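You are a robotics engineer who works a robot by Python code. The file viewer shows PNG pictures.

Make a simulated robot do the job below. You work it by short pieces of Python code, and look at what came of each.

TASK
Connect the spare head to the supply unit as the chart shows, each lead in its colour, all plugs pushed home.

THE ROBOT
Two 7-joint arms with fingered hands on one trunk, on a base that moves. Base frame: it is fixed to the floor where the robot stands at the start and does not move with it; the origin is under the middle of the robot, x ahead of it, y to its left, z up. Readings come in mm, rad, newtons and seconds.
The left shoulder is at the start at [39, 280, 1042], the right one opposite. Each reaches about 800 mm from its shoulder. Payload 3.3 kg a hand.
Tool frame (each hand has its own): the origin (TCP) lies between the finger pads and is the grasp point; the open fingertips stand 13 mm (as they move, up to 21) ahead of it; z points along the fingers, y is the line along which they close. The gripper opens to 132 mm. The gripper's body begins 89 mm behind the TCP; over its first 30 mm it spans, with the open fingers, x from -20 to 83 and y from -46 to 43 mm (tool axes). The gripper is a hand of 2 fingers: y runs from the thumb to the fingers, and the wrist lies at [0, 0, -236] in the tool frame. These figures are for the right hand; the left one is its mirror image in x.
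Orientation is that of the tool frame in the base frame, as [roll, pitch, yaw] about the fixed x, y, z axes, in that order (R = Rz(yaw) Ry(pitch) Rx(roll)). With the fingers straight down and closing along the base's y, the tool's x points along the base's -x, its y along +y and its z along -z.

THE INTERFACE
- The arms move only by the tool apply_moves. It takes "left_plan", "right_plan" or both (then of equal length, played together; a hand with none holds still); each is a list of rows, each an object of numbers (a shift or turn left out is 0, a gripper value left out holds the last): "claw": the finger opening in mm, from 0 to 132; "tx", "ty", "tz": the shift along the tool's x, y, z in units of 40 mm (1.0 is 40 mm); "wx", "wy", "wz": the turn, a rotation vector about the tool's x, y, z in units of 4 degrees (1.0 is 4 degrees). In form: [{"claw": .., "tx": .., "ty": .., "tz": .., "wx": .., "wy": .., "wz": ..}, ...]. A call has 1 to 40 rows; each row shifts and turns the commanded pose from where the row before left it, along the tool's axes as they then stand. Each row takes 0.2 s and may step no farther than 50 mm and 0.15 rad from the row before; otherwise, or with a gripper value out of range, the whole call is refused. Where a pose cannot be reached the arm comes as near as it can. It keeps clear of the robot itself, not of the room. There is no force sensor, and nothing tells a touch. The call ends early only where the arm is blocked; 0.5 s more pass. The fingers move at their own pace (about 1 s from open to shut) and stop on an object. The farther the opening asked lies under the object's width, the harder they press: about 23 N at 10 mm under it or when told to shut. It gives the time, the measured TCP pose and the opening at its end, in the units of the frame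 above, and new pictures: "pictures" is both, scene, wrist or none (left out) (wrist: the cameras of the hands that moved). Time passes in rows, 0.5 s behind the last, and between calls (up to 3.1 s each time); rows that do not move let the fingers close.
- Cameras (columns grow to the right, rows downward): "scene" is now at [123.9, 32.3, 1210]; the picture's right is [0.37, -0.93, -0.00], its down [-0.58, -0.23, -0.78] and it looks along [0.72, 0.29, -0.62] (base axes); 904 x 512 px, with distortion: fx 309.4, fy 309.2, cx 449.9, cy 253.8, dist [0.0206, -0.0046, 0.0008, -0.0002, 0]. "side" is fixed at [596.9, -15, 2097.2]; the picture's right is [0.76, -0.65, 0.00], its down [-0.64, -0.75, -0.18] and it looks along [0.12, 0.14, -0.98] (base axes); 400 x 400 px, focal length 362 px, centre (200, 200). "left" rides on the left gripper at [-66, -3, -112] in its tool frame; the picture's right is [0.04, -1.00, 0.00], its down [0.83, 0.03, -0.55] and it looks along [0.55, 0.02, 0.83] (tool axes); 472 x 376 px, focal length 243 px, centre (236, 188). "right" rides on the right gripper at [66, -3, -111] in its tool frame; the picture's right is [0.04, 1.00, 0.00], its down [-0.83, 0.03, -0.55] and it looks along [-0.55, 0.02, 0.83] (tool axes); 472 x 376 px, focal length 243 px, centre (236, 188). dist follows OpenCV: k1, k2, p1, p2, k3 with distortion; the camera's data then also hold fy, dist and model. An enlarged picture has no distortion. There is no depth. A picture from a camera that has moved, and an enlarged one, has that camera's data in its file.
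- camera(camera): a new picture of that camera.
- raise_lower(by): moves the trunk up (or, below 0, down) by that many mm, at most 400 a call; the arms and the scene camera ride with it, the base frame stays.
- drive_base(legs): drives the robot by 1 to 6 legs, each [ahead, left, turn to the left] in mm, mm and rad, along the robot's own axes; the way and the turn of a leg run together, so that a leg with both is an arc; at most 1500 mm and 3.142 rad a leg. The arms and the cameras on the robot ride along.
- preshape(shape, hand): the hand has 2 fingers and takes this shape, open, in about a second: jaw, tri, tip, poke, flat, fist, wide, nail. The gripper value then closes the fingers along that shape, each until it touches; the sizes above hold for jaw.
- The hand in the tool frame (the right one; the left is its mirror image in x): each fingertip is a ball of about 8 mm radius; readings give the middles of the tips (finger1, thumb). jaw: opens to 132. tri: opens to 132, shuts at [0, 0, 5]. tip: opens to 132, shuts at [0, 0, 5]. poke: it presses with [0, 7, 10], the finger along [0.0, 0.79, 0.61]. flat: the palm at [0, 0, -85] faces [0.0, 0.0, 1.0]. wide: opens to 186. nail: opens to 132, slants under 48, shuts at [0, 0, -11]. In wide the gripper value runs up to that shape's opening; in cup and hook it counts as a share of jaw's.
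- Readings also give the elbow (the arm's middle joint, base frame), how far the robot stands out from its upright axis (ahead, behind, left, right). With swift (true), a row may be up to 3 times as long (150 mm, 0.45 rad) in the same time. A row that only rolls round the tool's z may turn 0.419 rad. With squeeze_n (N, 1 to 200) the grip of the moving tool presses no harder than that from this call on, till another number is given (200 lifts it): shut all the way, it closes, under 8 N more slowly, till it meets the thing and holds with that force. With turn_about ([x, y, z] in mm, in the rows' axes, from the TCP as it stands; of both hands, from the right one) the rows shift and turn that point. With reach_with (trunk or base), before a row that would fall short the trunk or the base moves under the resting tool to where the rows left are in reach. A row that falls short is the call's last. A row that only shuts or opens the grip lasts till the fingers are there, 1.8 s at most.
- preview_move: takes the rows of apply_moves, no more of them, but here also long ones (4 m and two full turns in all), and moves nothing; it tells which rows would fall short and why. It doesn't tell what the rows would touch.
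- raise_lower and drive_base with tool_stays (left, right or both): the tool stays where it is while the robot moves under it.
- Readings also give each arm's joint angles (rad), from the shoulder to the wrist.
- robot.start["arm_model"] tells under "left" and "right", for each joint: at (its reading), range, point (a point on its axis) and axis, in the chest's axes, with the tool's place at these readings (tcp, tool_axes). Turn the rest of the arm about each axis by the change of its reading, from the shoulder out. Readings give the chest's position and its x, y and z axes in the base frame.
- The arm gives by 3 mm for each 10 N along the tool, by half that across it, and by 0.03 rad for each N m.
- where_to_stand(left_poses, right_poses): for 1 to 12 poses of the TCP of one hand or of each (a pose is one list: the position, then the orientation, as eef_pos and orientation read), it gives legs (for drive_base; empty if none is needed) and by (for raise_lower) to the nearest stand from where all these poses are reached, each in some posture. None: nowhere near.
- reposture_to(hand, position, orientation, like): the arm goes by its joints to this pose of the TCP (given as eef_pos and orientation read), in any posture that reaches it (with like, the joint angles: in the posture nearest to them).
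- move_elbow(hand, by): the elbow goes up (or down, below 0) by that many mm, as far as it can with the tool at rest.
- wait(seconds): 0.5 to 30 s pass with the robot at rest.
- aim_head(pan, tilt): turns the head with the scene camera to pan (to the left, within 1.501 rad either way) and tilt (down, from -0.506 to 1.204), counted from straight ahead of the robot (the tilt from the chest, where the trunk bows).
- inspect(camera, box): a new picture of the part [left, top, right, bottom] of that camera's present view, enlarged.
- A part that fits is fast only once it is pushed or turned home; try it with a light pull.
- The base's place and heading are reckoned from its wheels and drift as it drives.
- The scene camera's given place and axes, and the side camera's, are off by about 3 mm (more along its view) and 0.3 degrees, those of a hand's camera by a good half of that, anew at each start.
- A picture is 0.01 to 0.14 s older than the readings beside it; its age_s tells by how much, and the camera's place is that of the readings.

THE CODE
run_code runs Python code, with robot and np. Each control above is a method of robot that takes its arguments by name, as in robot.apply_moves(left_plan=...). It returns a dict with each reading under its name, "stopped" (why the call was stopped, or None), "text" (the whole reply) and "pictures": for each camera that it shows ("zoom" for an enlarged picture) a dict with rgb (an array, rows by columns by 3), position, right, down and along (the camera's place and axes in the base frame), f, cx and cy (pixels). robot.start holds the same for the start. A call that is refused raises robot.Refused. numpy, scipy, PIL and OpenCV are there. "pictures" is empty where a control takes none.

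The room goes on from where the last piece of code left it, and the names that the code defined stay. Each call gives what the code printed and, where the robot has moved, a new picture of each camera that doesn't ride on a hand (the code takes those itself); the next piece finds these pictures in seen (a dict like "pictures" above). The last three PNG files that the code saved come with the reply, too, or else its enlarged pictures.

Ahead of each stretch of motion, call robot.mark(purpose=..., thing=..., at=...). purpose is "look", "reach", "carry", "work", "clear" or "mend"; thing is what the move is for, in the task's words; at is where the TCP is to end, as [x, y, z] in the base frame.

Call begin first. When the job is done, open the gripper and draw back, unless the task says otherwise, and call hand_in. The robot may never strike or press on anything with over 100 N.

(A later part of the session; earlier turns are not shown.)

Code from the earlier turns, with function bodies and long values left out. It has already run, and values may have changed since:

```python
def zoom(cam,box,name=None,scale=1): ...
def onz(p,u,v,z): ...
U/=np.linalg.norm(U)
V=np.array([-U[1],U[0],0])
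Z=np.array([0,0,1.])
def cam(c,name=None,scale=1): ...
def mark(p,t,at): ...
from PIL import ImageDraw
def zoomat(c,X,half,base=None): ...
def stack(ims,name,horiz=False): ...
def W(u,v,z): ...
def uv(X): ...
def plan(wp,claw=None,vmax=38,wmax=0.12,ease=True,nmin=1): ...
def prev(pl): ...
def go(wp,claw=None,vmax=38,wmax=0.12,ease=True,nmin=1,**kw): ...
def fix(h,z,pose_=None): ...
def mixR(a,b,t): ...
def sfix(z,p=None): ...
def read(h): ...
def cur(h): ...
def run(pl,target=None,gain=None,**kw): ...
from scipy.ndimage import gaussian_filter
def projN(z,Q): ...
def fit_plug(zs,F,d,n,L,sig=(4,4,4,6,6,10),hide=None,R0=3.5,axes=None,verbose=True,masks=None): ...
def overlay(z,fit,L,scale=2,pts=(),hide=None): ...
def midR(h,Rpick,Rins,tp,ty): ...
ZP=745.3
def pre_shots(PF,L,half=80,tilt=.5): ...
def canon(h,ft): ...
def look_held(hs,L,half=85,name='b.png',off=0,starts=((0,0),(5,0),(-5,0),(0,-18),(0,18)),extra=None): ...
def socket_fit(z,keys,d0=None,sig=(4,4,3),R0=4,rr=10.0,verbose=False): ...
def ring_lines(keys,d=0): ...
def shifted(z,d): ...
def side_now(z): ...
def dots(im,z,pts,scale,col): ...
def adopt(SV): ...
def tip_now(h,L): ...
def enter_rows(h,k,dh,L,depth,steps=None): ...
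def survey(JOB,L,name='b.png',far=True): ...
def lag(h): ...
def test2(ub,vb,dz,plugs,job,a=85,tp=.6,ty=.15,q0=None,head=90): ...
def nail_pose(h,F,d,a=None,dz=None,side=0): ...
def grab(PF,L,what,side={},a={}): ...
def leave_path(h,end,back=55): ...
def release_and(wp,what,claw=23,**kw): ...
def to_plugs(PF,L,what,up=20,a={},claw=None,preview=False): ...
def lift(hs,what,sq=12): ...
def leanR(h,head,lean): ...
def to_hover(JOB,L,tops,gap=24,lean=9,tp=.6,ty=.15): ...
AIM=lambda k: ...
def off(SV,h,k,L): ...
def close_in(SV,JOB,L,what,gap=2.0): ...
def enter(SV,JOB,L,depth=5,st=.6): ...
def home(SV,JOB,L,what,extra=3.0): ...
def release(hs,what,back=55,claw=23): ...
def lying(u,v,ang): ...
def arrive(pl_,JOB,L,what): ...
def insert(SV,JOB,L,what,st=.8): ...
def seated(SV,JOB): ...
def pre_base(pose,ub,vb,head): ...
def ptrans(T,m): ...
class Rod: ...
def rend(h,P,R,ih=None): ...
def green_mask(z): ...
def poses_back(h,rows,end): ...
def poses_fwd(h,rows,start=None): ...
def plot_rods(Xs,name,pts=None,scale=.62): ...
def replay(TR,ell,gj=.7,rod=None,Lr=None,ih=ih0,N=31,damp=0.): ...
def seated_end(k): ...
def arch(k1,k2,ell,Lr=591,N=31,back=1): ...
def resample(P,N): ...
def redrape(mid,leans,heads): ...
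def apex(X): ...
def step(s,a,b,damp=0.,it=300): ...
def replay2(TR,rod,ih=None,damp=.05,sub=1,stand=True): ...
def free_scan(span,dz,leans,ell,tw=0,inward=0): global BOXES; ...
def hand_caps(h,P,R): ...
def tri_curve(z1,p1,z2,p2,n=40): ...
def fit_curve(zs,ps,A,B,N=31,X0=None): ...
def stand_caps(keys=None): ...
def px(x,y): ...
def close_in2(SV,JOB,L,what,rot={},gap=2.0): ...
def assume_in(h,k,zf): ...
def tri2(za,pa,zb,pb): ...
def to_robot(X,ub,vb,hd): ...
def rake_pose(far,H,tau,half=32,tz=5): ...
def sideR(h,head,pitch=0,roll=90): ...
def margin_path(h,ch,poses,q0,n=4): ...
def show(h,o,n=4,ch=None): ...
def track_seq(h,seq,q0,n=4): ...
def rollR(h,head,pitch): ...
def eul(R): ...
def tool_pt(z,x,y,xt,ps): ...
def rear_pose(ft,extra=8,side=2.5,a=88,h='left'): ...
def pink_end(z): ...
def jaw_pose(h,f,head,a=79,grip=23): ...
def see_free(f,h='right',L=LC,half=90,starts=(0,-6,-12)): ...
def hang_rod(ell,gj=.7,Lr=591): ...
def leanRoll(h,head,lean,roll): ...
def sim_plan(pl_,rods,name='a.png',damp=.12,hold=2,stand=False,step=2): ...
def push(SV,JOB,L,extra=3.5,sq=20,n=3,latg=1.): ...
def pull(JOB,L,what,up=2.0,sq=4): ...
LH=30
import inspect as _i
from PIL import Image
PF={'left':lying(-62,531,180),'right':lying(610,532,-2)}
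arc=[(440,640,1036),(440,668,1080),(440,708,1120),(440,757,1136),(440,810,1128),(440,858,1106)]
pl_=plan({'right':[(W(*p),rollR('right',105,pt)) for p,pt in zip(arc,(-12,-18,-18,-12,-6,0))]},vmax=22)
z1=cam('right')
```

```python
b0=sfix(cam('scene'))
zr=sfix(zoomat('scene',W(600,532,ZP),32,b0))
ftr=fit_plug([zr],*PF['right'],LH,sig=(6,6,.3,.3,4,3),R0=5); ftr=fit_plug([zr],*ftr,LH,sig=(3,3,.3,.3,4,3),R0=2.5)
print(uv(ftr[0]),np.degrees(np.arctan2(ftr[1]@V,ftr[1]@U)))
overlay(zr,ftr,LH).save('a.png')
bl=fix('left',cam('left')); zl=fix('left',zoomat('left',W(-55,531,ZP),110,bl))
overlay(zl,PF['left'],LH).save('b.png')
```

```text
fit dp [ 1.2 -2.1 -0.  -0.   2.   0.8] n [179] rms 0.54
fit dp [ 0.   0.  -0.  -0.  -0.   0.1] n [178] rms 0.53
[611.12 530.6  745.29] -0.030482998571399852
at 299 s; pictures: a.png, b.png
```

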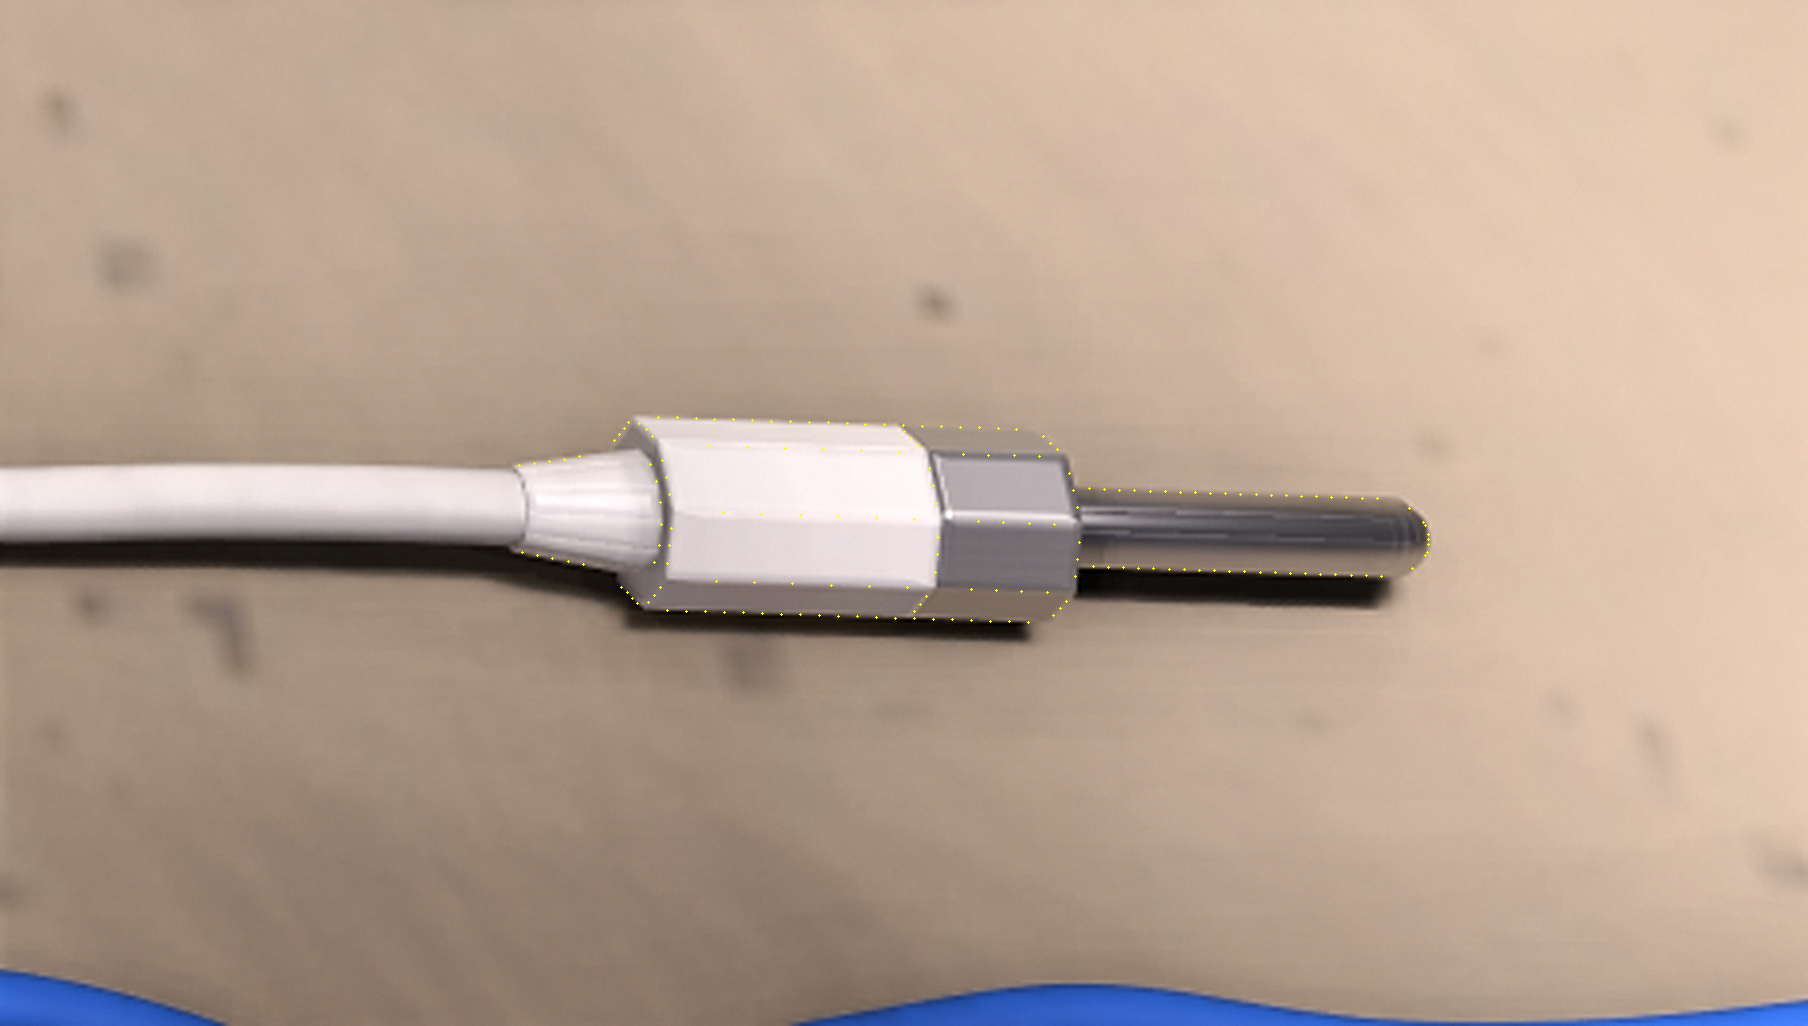

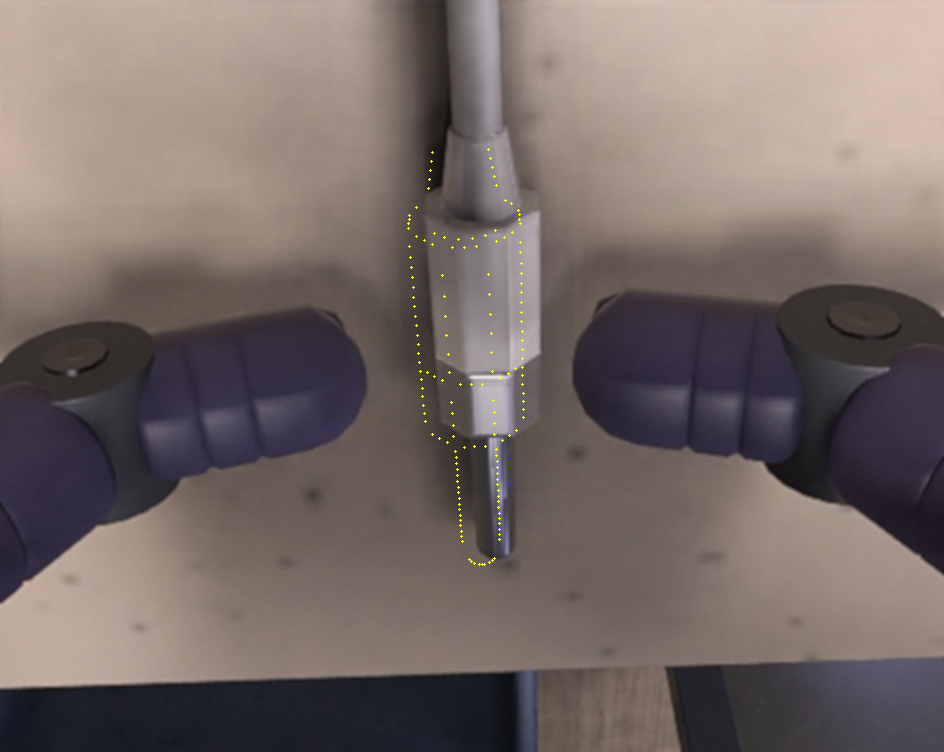

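```python
PF['right']=ftr
gr=nail_pose('right',*PF['right'][:2]); P,R=cur('right')
wr=[(W(482,650,1070),mixR(R,gr[1],.08)),(W(520,572,985),mixR(R,gr[1],.35)),(W(570,535,850),mixR(R,gr[1],.8)),(gr[0]+Z*22,gr[1])]
pl_=plan({'right':wr},claw={'right':(23,1.8)},vmax=34)
prev(pl_)
```

```text
rows 18 | every row is in reach
right fingertips at the last pose, as now bent (base frame): [[784.0, 146.0, 768.0], [778.0, 136.0, 769.0]]
at 299 s; pictures: scene, side
```

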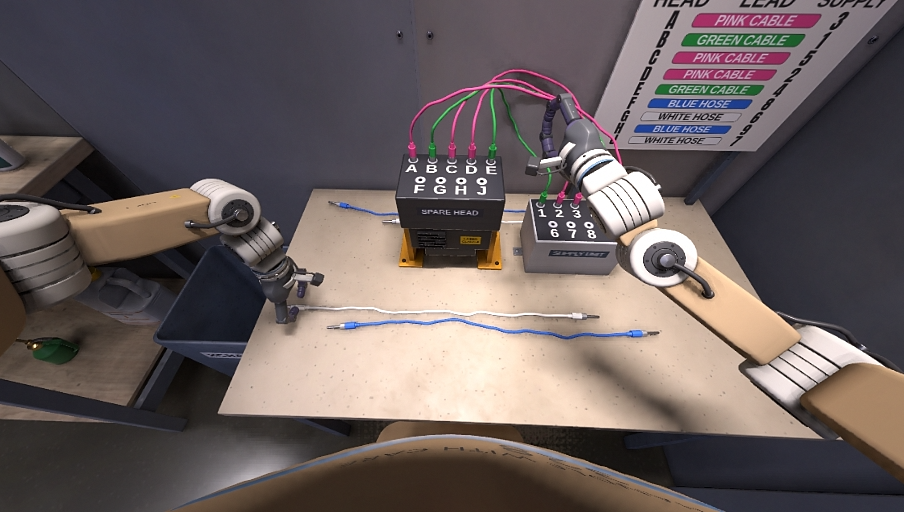

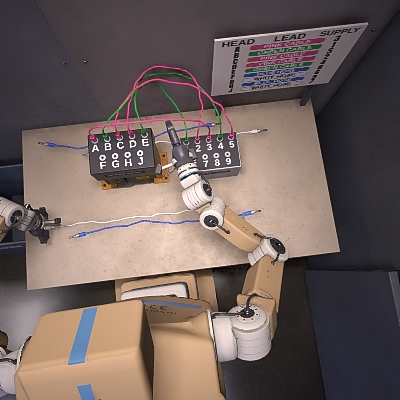

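```python
mark('reach','white hose',gr[0])
run(pl_,squeeze_n=200)
zz=pre_shots(PF,LH)
zoom('scene',[370,40,660,230],'a.png')
```

```text
right read [589.2 534.3 756.5] lag [-0.3  3.2 -0.8] rot [0.1 0.2 0.2] grip 22.0 q [ 0.27  0.02 -0.01  1.46 -0.28 -1.72  0.3 ]
fit dp [-3.4  2.3  1.9 -0.2  0.2 -0.8] n [156] rms 0.48
fit dp [-0.1  0.   0.1 -0.   0.   0. ] n [157] rms 0.44
left face [-58.52 528.62 747.4 ] ang -179.8 n [ 0.   -0.01  1.  ]
fit dp [ 0.3 -1.8  0.2 -0.2 -0.3 -0.7] n [155] rms 0.41
fit dp [ 0.   0.  -0.1 -0.1  0.   0. ] n [155] rms 0.40
right face [611.49 528.7  745.43] ang -0.4 n [-0.01 -0.    1.  ]
at 303 s; pictures: scene, side, b.png, a.png
```

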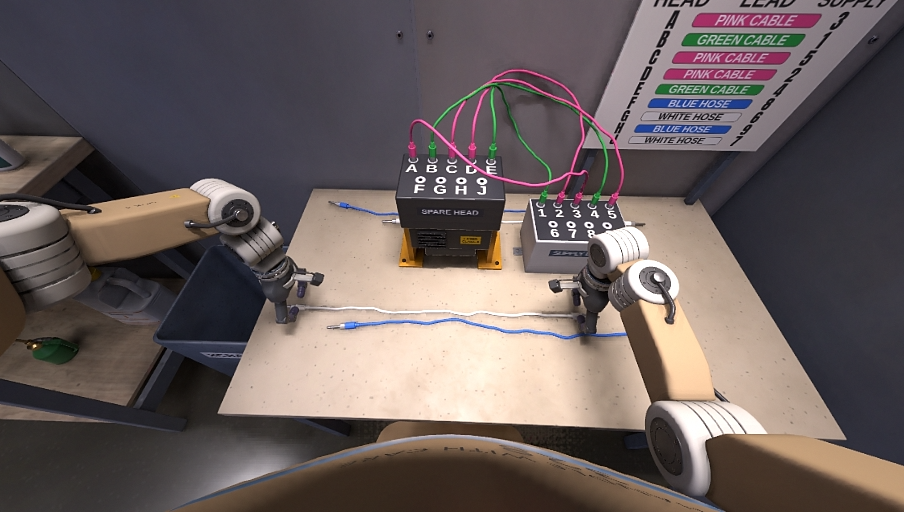

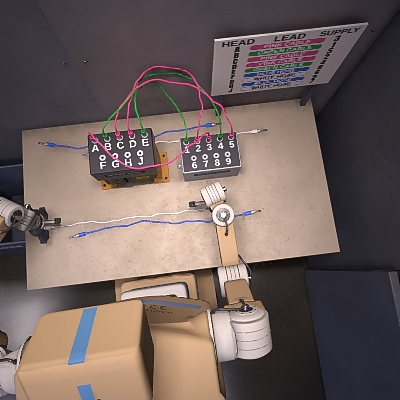

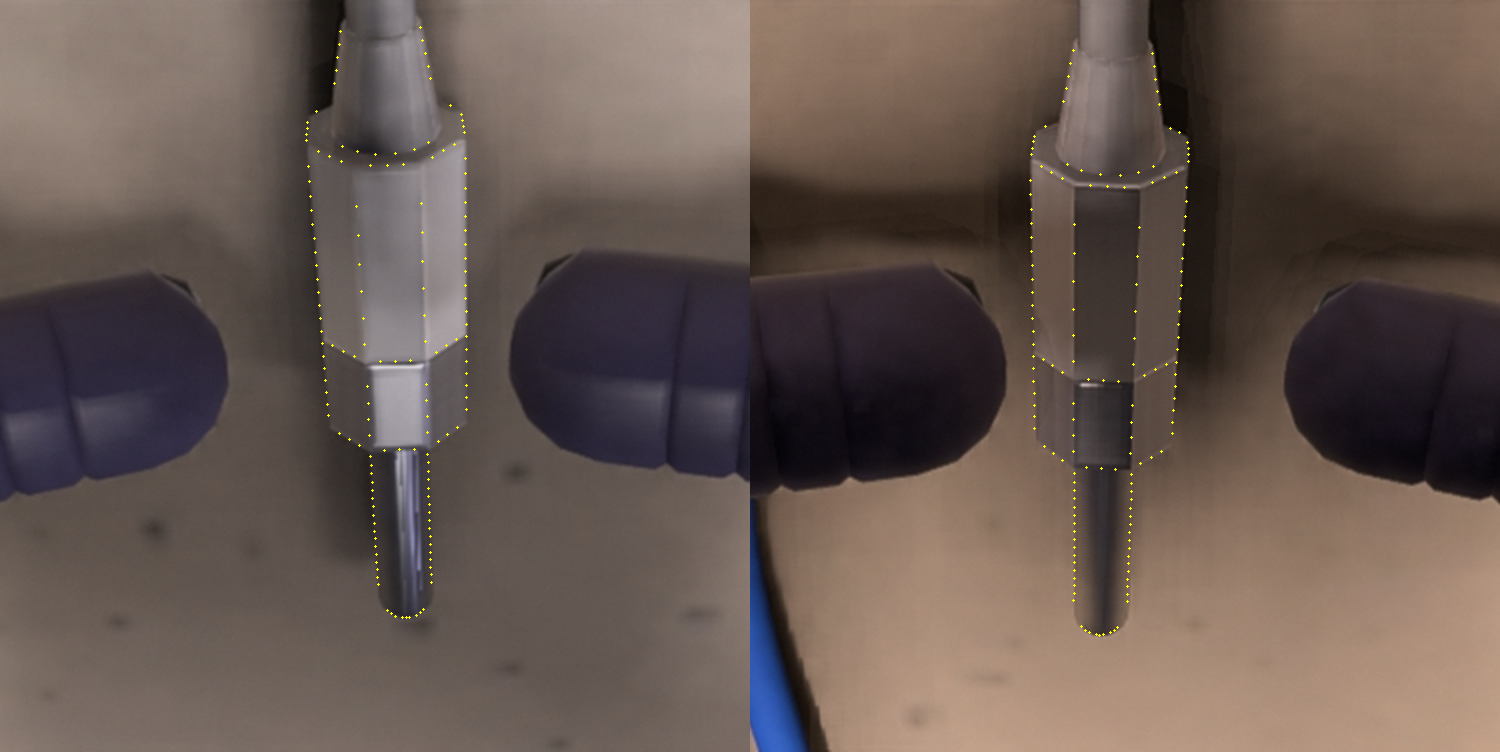

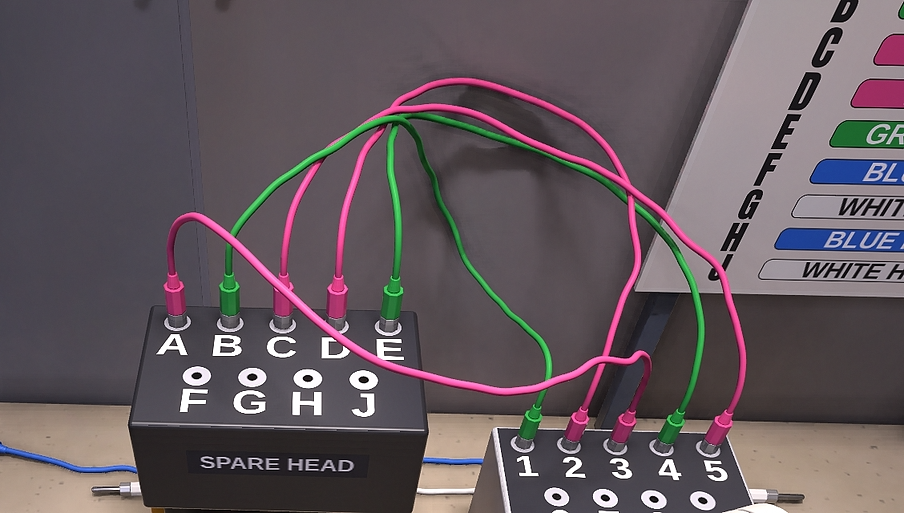

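```python
F,d,n=PF['left']; c=zz['left']['position']; F=F+(F-c)*((746.2-F[2])/(F[2]-c[2])); PF['left']=(F,d,n); print(uv(F))
grab(PF,LH,'white hose')
```

```text
[-59.48 528.62 746.2 ]
left read [-39.8 530.4 737.3] lag [-2.5  1.3  2.4] rot [-0.2  0.  -0.2] grip 23.6 q [ 1.14  0.57 -1.71  1.11 -1.1  -0.23  2.07]
right read [590.6 530.4 736.9] lag [0.7 1.  1.6] rot [ 0.1  0.1 -0.1] grip 22.3 q [ 0.26  0.04 -0.03  1.4  -0.26 -1.65  0.32]
left in hand: face [20.2 -1.9 -7.5] a 86.3 yaw -0.2 | grip 20.5 behind face, e 3.1
right in hand: face [-21.5  -1.5  -7.1] a 86.4 yaw 0.1 | grip 21.7 behind face, e 3.5
left read [-39.6 530.5 737.6] lag [-2.3  1.3  2.7] rot [-0.2  0.  -0.2] grip 12.0 q [ 1.14  0.57 -1.71  1.11 -1.1  -0.23  2.07]
right read [590.9 530.  737.2] lag [1.1 0.6 1.9] rot [ 0.1  0.1 -0.1] grip 11.3 q [ 0.26  0.04 -0.03  1.4  -0.26 -1.65  0.32]
at 306 s; pictures: scene, side
```

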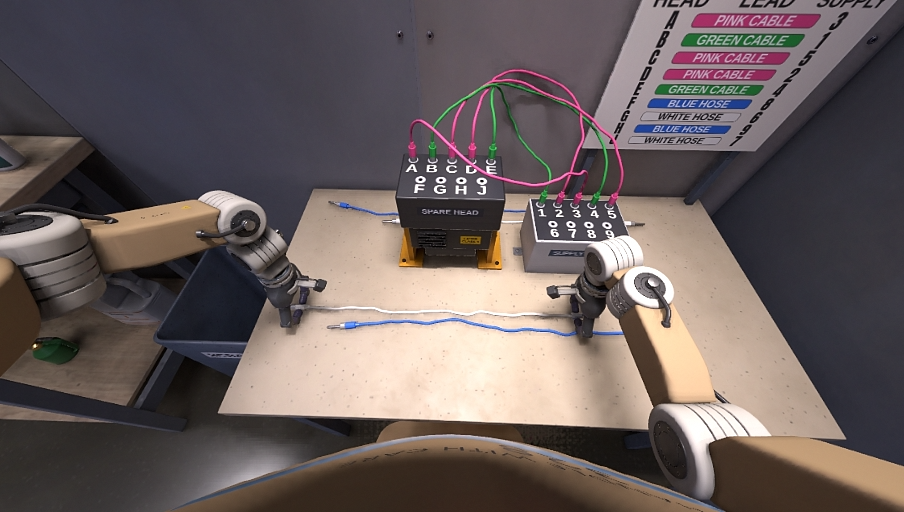

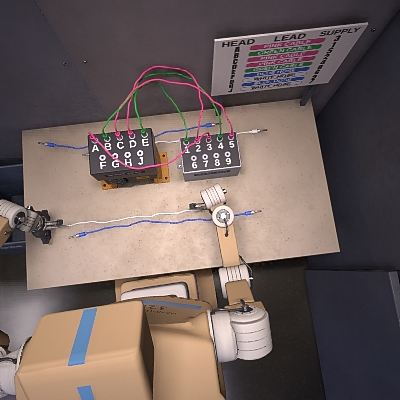

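```python
lift(['left','right'],'white hose',sq=13)
look_held(['left','right'],LH)
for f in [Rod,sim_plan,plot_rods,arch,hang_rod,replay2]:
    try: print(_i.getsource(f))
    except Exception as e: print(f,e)
```

```text
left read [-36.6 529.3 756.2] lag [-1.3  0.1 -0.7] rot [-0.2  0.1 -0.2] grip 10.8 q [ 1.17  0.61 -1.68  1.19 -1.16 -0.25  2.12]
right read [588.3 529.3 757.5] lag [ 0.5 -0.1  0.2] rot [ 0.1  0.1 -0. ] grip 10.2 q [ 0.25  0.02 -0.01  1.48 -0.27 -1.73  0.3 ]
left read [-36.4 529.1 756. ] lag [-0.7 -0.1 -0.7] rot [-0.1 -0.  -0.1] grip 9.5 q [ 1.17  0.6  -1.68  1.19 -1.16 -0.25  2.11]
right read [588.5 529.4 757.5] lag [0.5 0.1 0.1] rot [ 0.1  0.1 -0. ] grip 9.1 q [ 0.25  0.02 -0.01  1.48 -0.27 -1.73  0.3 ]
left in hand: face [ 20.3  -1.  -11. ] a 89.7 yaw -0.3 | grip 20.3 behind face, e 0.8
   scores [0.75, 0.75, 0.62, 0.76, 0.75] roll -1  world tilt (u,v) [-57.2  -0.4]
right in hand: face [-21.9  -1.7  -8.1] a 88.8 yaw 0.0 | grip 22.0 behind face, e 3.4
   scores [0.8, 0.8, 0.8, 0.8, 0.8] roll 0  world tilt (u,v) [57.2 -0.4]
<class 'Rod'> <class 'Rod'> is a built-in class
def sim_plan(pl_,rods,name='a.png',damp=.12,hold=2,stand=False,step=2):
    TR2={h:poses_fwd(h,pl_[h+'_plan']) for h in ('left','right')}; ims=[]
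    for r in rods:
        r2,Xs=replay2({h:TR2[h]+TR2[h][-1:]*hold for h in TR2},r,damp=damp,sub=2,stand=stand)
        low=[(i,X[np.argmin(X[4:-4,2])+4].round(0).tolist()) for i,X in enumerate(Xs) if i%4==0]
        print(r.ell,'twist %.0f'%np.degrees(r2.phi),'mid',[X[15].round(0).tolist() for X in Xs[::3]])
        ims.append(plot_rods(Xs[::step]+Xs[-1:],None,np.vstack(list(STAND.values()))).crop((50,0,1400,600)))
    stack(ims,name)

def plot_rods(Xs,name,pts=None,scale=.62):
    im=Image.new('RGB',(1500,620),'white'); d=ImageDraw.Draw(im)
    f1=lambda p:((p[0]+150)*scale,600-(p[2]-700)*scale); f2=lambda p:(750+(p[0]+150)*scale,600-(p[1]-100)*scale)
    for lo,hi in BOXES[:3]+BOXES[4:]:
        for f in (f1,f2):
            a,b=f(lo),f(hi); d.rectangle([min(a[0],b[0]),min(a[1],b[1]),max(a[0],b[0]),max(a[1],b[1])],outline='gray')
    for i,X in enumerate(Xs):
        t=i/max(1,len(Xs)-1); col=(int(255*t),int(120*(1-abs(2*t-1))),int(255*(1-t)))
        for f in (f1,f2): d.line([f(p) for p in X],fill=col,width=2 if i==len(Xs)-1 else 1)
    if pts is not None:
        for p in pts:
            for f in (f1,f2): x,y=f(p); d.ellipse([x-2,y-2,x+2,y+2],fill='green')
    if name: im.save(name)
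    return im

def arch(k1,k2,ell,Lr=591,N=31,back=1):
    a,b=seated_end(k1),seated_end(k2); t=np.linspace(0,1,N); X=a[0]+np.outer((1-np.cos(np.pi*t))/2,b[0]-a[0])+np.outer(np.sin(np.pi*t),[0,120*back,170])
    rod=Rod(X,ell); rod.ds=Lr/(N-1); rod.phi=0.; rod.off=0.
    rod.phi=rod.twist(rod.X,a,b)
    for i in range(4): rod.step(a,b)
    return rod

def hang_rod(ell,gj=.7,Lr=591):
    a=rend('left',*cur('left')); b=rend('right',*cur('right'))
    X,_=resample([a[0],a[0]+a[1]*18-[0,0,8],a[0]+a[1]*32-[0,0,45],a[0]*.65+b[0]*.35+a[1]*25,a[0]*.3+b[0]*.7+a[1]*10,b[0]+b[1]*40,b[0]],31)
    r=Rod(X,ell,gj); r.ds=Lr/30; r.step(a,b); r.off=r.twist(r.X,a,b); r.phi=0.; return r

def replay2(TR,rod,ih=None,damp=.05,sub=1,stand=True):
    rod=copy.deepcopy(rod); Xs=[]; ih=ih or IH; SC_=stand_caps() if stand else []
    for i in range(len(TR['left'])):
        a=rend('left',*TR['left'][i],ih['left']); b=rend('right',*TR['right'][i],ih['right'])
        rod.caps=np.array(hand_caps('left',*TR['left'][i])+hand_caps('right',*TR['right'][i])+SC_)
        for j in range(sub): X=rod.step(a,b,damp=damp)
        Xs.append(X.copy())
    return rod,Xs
at 307 s; pictures: scene, side, b.png
```

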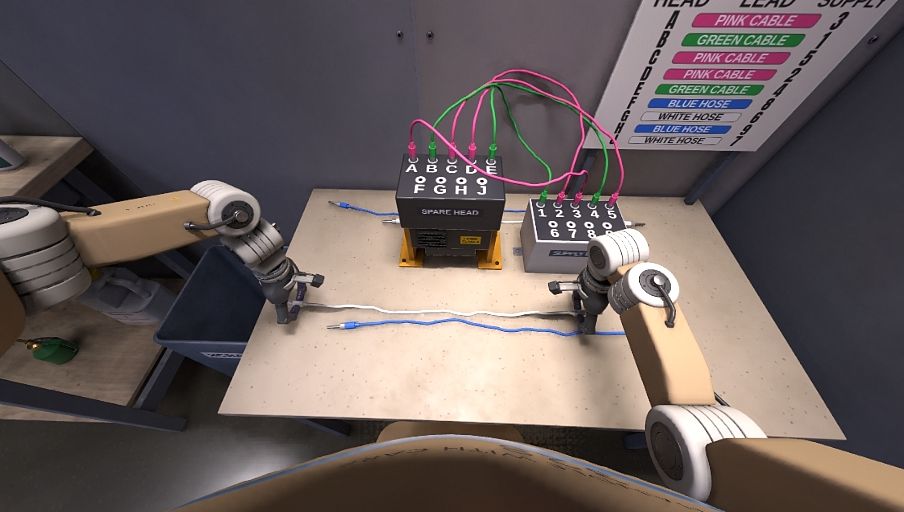

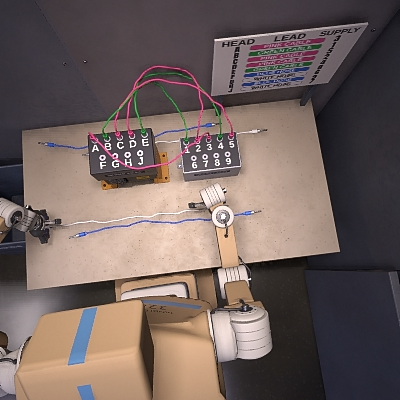

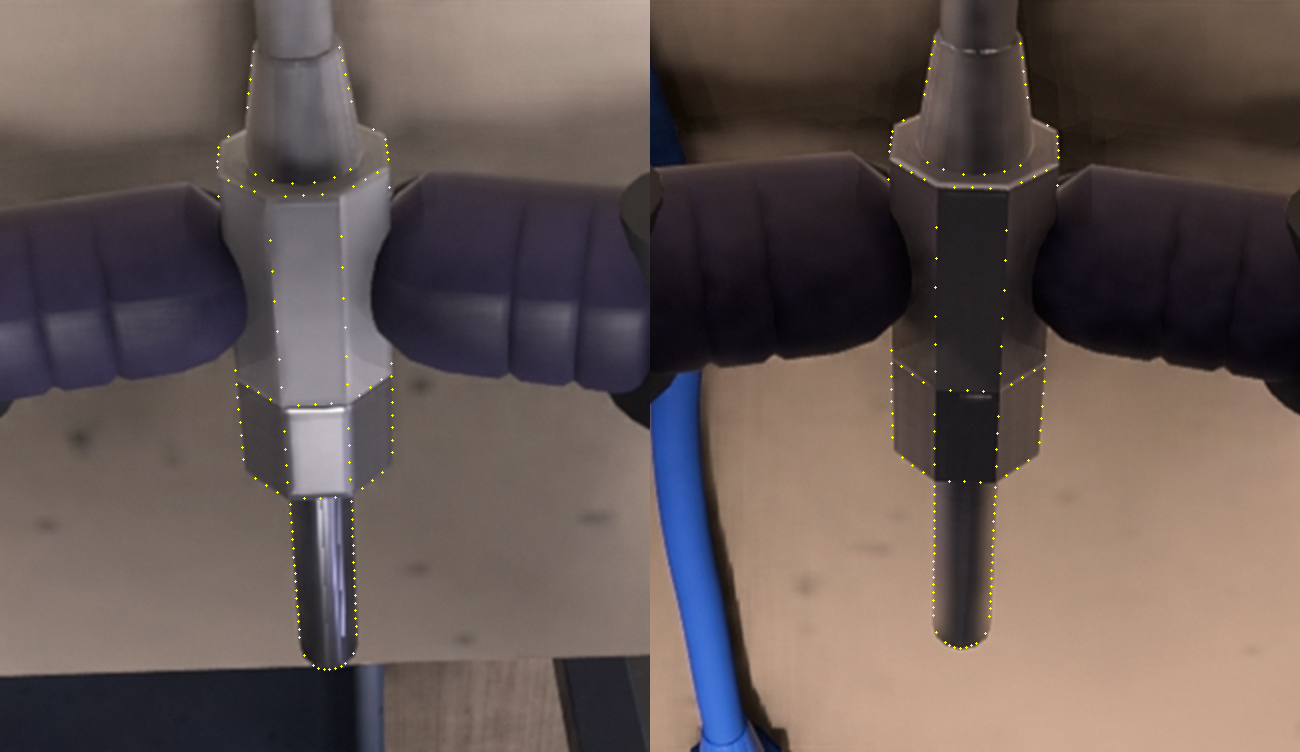

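```python
def flat_rod(ell,gj=.7,Lr=592,bow=6):
    a=rend('left',*cur('left')); b=rend('right',*cur('right')); t=np.linspace(0,1,31)
    X=a[0]+np.outer(t,b[0]-a[0])+np.outer(np.sin(np.pi*t)**2,[0,bow,-20])
    r=Rod(X,ell,gj); r.ds=Lr/30; r.step(a,b); r.off=r.twist(r.X,a,b); r.phi=0.; return r
JOB={'left':('J',70),'right':('7',105)}
def carry_low(JOB,L,lv=(285,545,1066),rv=(690,545,1000),lean=14):
    wp={}
    for h,top in (('left',lv),('right',rv)):
        k,hd=JOB[h]; P,R=cur(h); sg=1 if h=='left' else -1; Ru=leanR(h,hd,lean); T=W(*top)
        m=(P+T)/2+Z*15; m=m+V*(535-uv(m)[1])
        wp[h]=[(P+Z*45+U*sg*8+V*4,midR(h,R,Ru,.14,0)),(m,midR(h,R,Ru,.68,.2)),(T,Ru)]
    return wp
wp1=carry_low(JOB,LH)
pl_=plan(wp1,vmax=36,wmax=.115); prev(pl_)
rods=[flat_rod(e) for e in (100,122,150)]
sim_plan(pl_,rods)
```

```text
rows 21 | left hand would fall short: row 19, 20, 21 (row 19: the arm would meet the robot's body; short by 14.0 mm and 0.07 rad; another posture of the arm reaches the last pose; with reach_with the robot looks for a place from which the rows are in reach)
right hand would fall short: row 6, 7, 8, 9, 10, 11, 13, 15, 16, 17, 18, 19, 20, 21 (row 6: joint 6 at its end (1 is at the shoulder); short by 6.0 mm and 0.035 rad; another posture of the arm reaches the last pose; with reach_with the robot looks for a place from which the rows are in reach)
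left fingertips at the last pose, as now bent (base frame): [[506.0, 308.0, 1070.0], [522.0, 289.0, 1069.0]]
right fingertips at the last pose, as now bent (base frame): [[882.0, 88.0, 1003.0], [858.0, 94.0, 1003.0]]
100 twist 19 mid [[277.0, 568.0, 741.0], [277.0, 535.0, 745.0], [311.0, 542.0, 774.0], [362.0, 555.0, 813.0], [393.0, 579.0, 850.0], [421.0, 609.0, 891.0], [450.0, 637.0, 939.0], [469.0, 654.0, 974.0]]
122 twist 21 mid [[277.0, 570.0, 741.0], [277.0, 536.0, 747.0], [311.0, 548.0, 780.0], [362.0, 581.0, 830.0], [396.0, 633.0, 895.0], [427.0, 646.0, 939.0], [459.0, 682.0, 1021.0], [482.0, 691.0, 1069.0]]
150 twist 15 mid [[277.0, 571.0, 741.0], [277.0, 538.0, 749.0], [312.0, 569.0, 791.0], [367.0, 641.0, 910.0], [408.0, 654.0, 1029.0], [442.0, 657.0, 1087.0], [477.0, 654.0, 1146.0], [500.0, 644.0, 1188.0]]
at 307 s; pictures: scene, side, a.png
```

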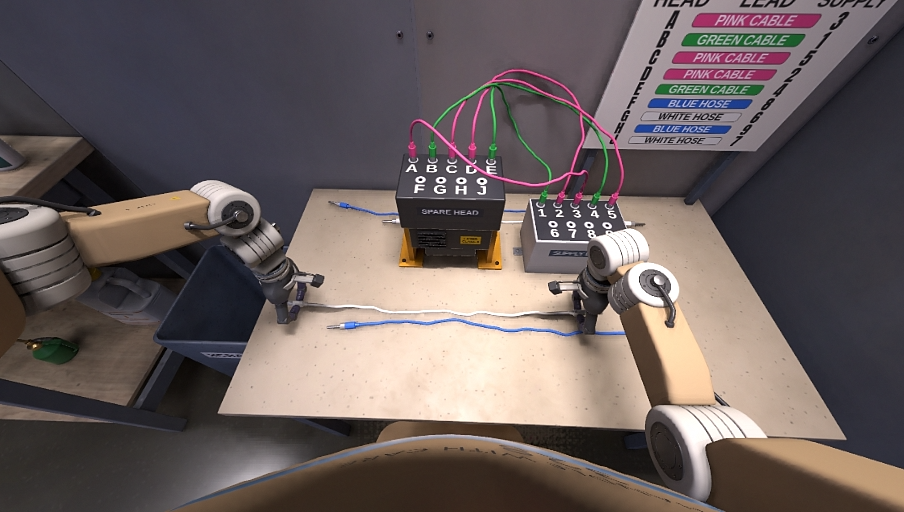

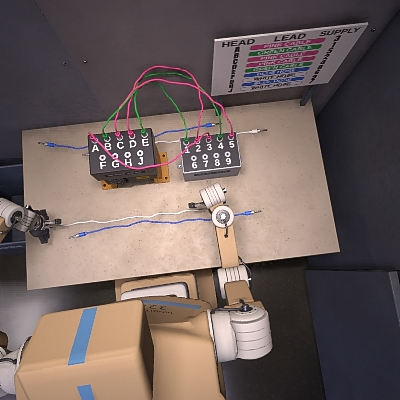

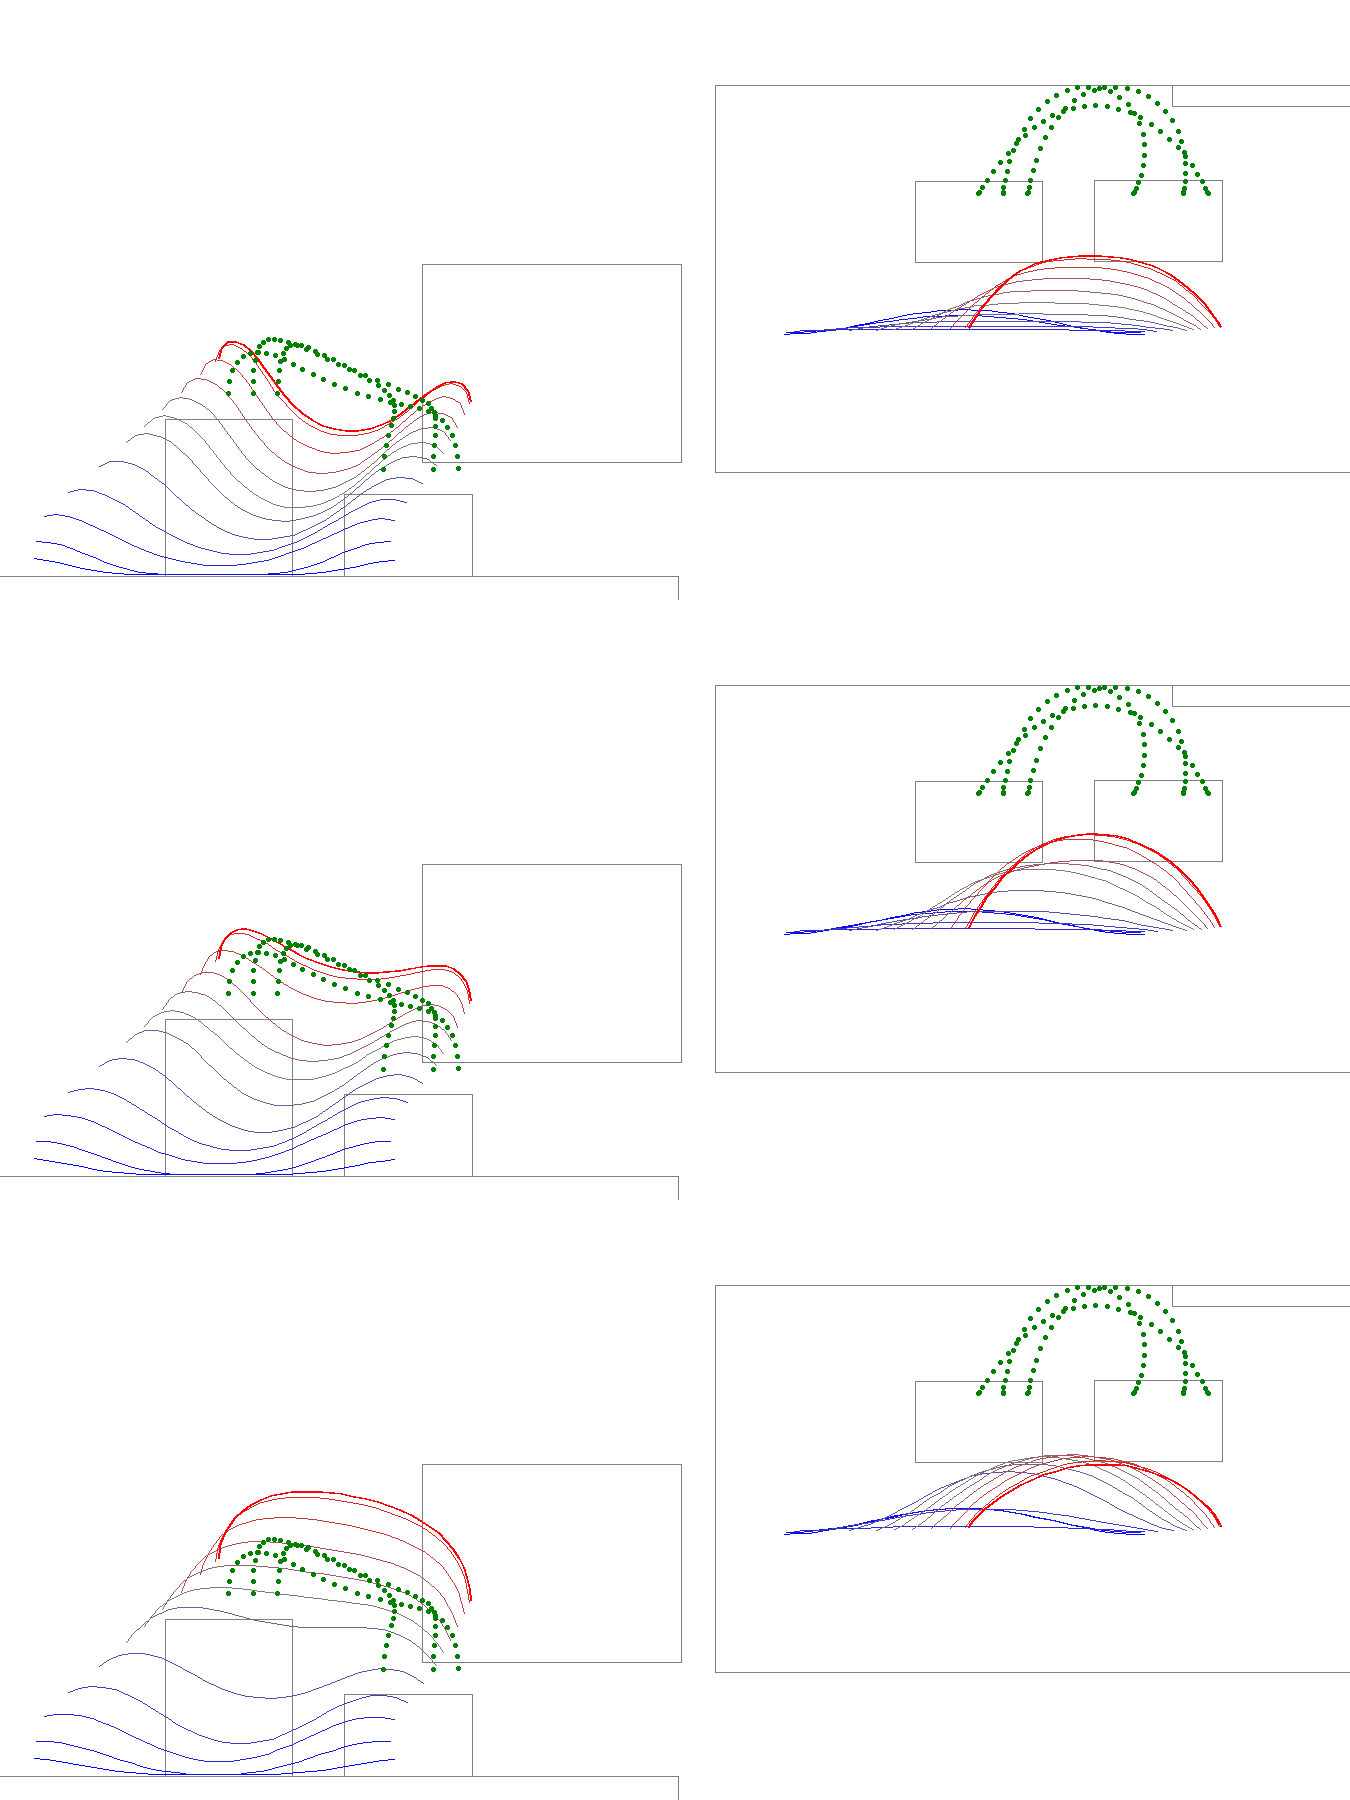

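```python
b0=sfix(cam('scene'))
zc=sfix(zoom('scene',[290,255,470,357],'a.png')); zc2=sfix(zoom('scene',[430,262,610,364],'b.png'))
zd=side_now(zoom('side',[40,135,210,305],'c.png',2))
print([ (j['range']) for j in robot.start['arm_model']['right']['joints']] if 'joints' in robot.start['arm_model']['right'] else robot.start['arm_model']['right'])
```

```text
{'at': [2.28359, 0.23754, -1.76662, 1.69035, -1.46102, 0.5901, 1.42558], 'range': [[-1.15192, 2.96706], [-0.40143, 2.56563], [-2.56563, 2.56563], [0.03491, 2.51327], [-1.46608, 1.46608], [-2.00713, 2.00713], [-3.00197, 3.00197]], 'point': [[15.3, -214.3, 0.6], [15.3, -280.4, 0.6], [79.3, -300.9, 56.4], [237.1, -321.9, 186.8], [300.8, -132.3, 190.7], [345.3, -138.1, 136.0], [350.8, -138.1, 81.3]], 'axis': [[0.0, -1.0, -0.0001], [0.6573, 0.0001, -0.7537], [0.7325, -0.2354, 0.6388], [-0.6102, 0.189, 0.7694], [0.7633, -0.12, 0.6348], [0.1442, 0.9895, 0.0137], [0.0986, -0.0006, -0.9951]], 'slides': [False, False, False, False, False, False, False], 'tcp': [368.7, -138.2, -99.2], 'tool_axes': [[-0.9951, 0.0002, -0.0986], [0.0003, 1.0, -0.0006], [0.0986, -0.0006, -0.9951]]}
at 307 s; pictures: a.png, b.png, c.png
```

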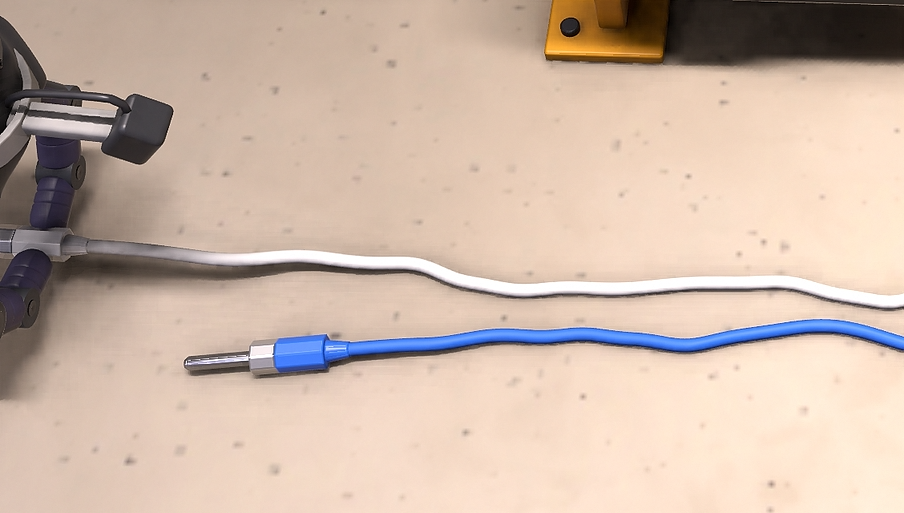

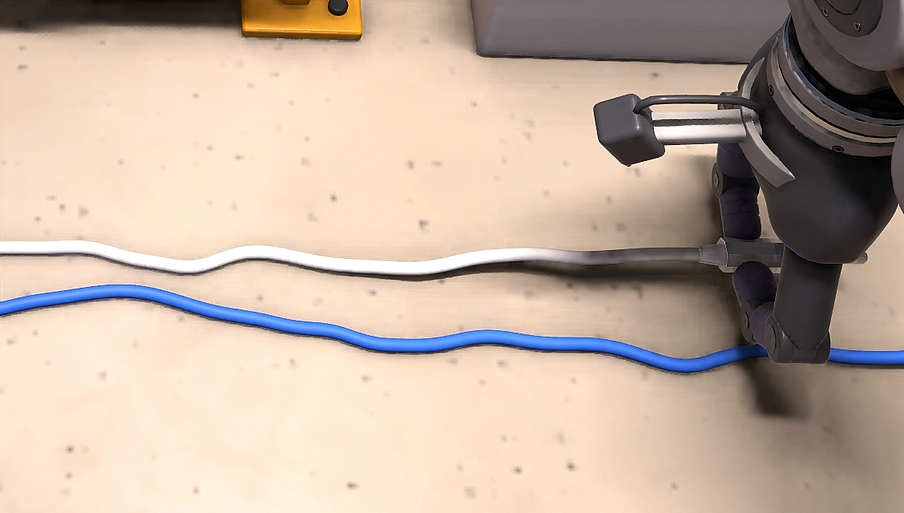

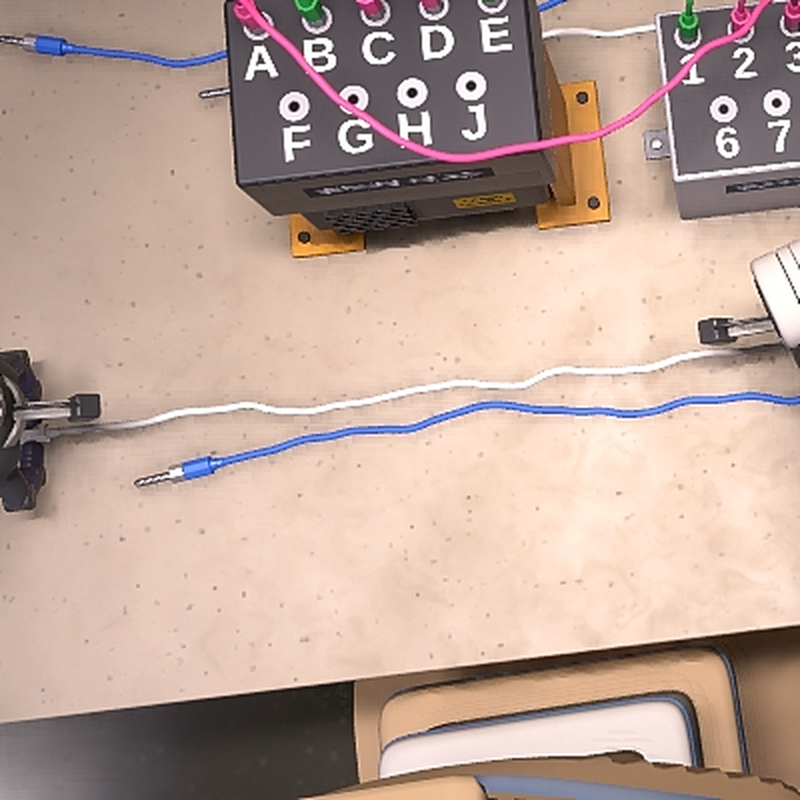

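```python
def trace(z,pts,half=9,step=6):
    im=np.array(z['rgb']).astype(np.float32); s=gaussian_filter((im[...,2]+2)/(im[...,0]+2)*(im.sum(2)>150),1.0); pts=np.array(pts,float); out=[]
    for x in np.arange(pts[0,0],pts[-1,0],step):
        y0=np.interp(x,pts[:,0],pts[:,1]); ys=np.arange(int(y0-half),int(y0+half)+1); c=s[ys,int(x)]; t=(c.max()+np.percentile(c,15))/2; w=np.clip((c-t)/(c.max()-t)*3,0,1); out.append((int(x),(w*ys).sum()/w.sum()))
    return np.array(out)
zdl=side_now(zoom('side',[50,190,110,250])); zdr=side_now(zoom('side',[145,180,205,240]))
tl=trace(zc,[(90,246),(170,252),(230,259),(300,256),(360,261),(415,264),(470,283),(520,290),(620,287),(770,282),(850,297)],half=12)
tr=trace(zc2,[(20,248),(80,247),(180,265),(250,252),(330,263),(410,268),(510,255),(590,257),(695,254)],half=12)
def ray_v(z,x,zs,ts):
    # height of the point on the scene ray that falls on the side trace
    hs=np.linspace(730,785,111); X=np.array([onz(z,x[0],x[1],h) for h in hs]); q=projN(zs,X); e=q[:,1]-np.interp(q[:,0],ts[:,0],ts[:,1]); i=np.argmin(np.abs(e)); return uv(X[i])
def side_trace(zs,z,t):
    q=projN(zs,np.array([onz(z,x,y,748) for x,y in t])); q=q[(q[:,0]>3)&(q[:,0]<396)]; return trace(zs,q,half=12,step=3)
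sl=side_trace(zdl,zc,tl); sr=side_trace(zdr,zc2,tr)
Xl=np.array([ray_v(zc,x,zdl,sl) for x in tl]); Xr=np.array([ray_v(zc2,x,zdr,sr) for x in tr])
print(Xl[::5].round(1).tolist()); print(Xr[::5].round(1).tolist())
for e in (85,100,122):
    r=flat_rod(e,Lr=584,bow=0); print(e,r.X[:13][:,[0,2]].round(0).tolist())
def dots2(z,t):
    im=Image.fromarray(np.array(z['rgb']).astype(np.uint8)); d=ImageDraw.Draw(im)
    for x,y in t: d.point((x,y),fill=(255,0,0))
    return im
stack([dots2(zdl,sl).resize((800,800)),dots2(zdr,sr).resize((800,800))],'a.png',True)
```

```text
[[-25.5, 537.5, 748.0], [-12.8, 538.1, 745.0], [1.6, 537.0, 745.5], [22.8, 528.5, 760.5], [35.5, 528.5, 757.5], [48.8, 528.9, 756.5], [61.1, 531.7, 754.0], [73.6, 534.1, 751.5], [86.8, 534.4, 749.5], [100.4, 533.9, 748.0], [113.6, 534.8, 746.0], [127.1, 535.0, 744.5], [141.5, 530.3, 743.0], [155.7, 527.3, 742.5], [169.8, 525.2, 742.5], [183.7, 525.3, 744.0], [198.7, 522.7, 752.0], [213.1, 520.4, 757.0], [227.4, 517.8, 764.5], [241.7, 514.8, 774.5], [255.6, 512.0, 784.0], [268.5, 512.1, 785.0], [281.3, 512.7, 785.0], [294.2, 513.5, 785.0], [307.1, 511.5, 785.0], [320.0, 508.3, 785.0]]
[[265.6, 535.5, 736.0], [279.7, 533.0, 741.5], [293.7, 530.4, 748.5], [307.4, 529.0, 747.0], [321.1, 528.0, 742.0], [334.8, 526.3, 741.5], [348.4, 526.7, 742.0], [362.1, 531.8, 742.0], [375.9, 534.2, 742.0], [389.5, 532.7, 741.5], [403.0, 529.8, 742.5], [416.2, 528.0, 745.0], [429.7, 527.6, 745.0], [442.9, 526.9, 746.5], [456.0, 527.9, 749.5], [469.3, 530.7, 751.5], [482.4, 532.0, 754.0], [497.1, 534.1, 749.5], [509.1, 531.3, 754.0], [520.0, 528.7, 762.0], [534.8, 530.1, 757.0], [546.9, 529.8, 761.0], [557.8, 527.5, 767.5]]
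85 [[-13.0, 766.0], [6.0, 764.0], [25.0, 760.0], [44.0, 755.0], [63.0, 751.0], [82.0, 747.0], [101.0, 744.0], [121.0, 742.0], [140.0, 741.0], [160.0, 741.0], [179.0, 741.0], [199.0, 741.0], [218.0, 741.0]]
100 [[-13.0, 766.0], [6.0, 764.0], [25.0, 761.0], [44.0, 757.0], [63.0, 753.0], [82.0, 749.0], [102.0, 746.0], [121.0, 744.0], [140.0, 742.0], [160.0, 741.0], [179.0, 741.0], [199.0, 741.0], [218.0, 741.0]]
122 [[-13.0, 766.0], [6.0, 764.0], [25.0, 761.0], [44.0, 758.0], [64.0, 754.0], [83.0, 751.0], [102.0, 748.0], [121.0, 745.0], [141.0, 743.0], [160.0, 742.0], [179.0, 741.0], [199.0, 741.0], [218.0, 741.0]]
at 307 s; pictures: a.png
```

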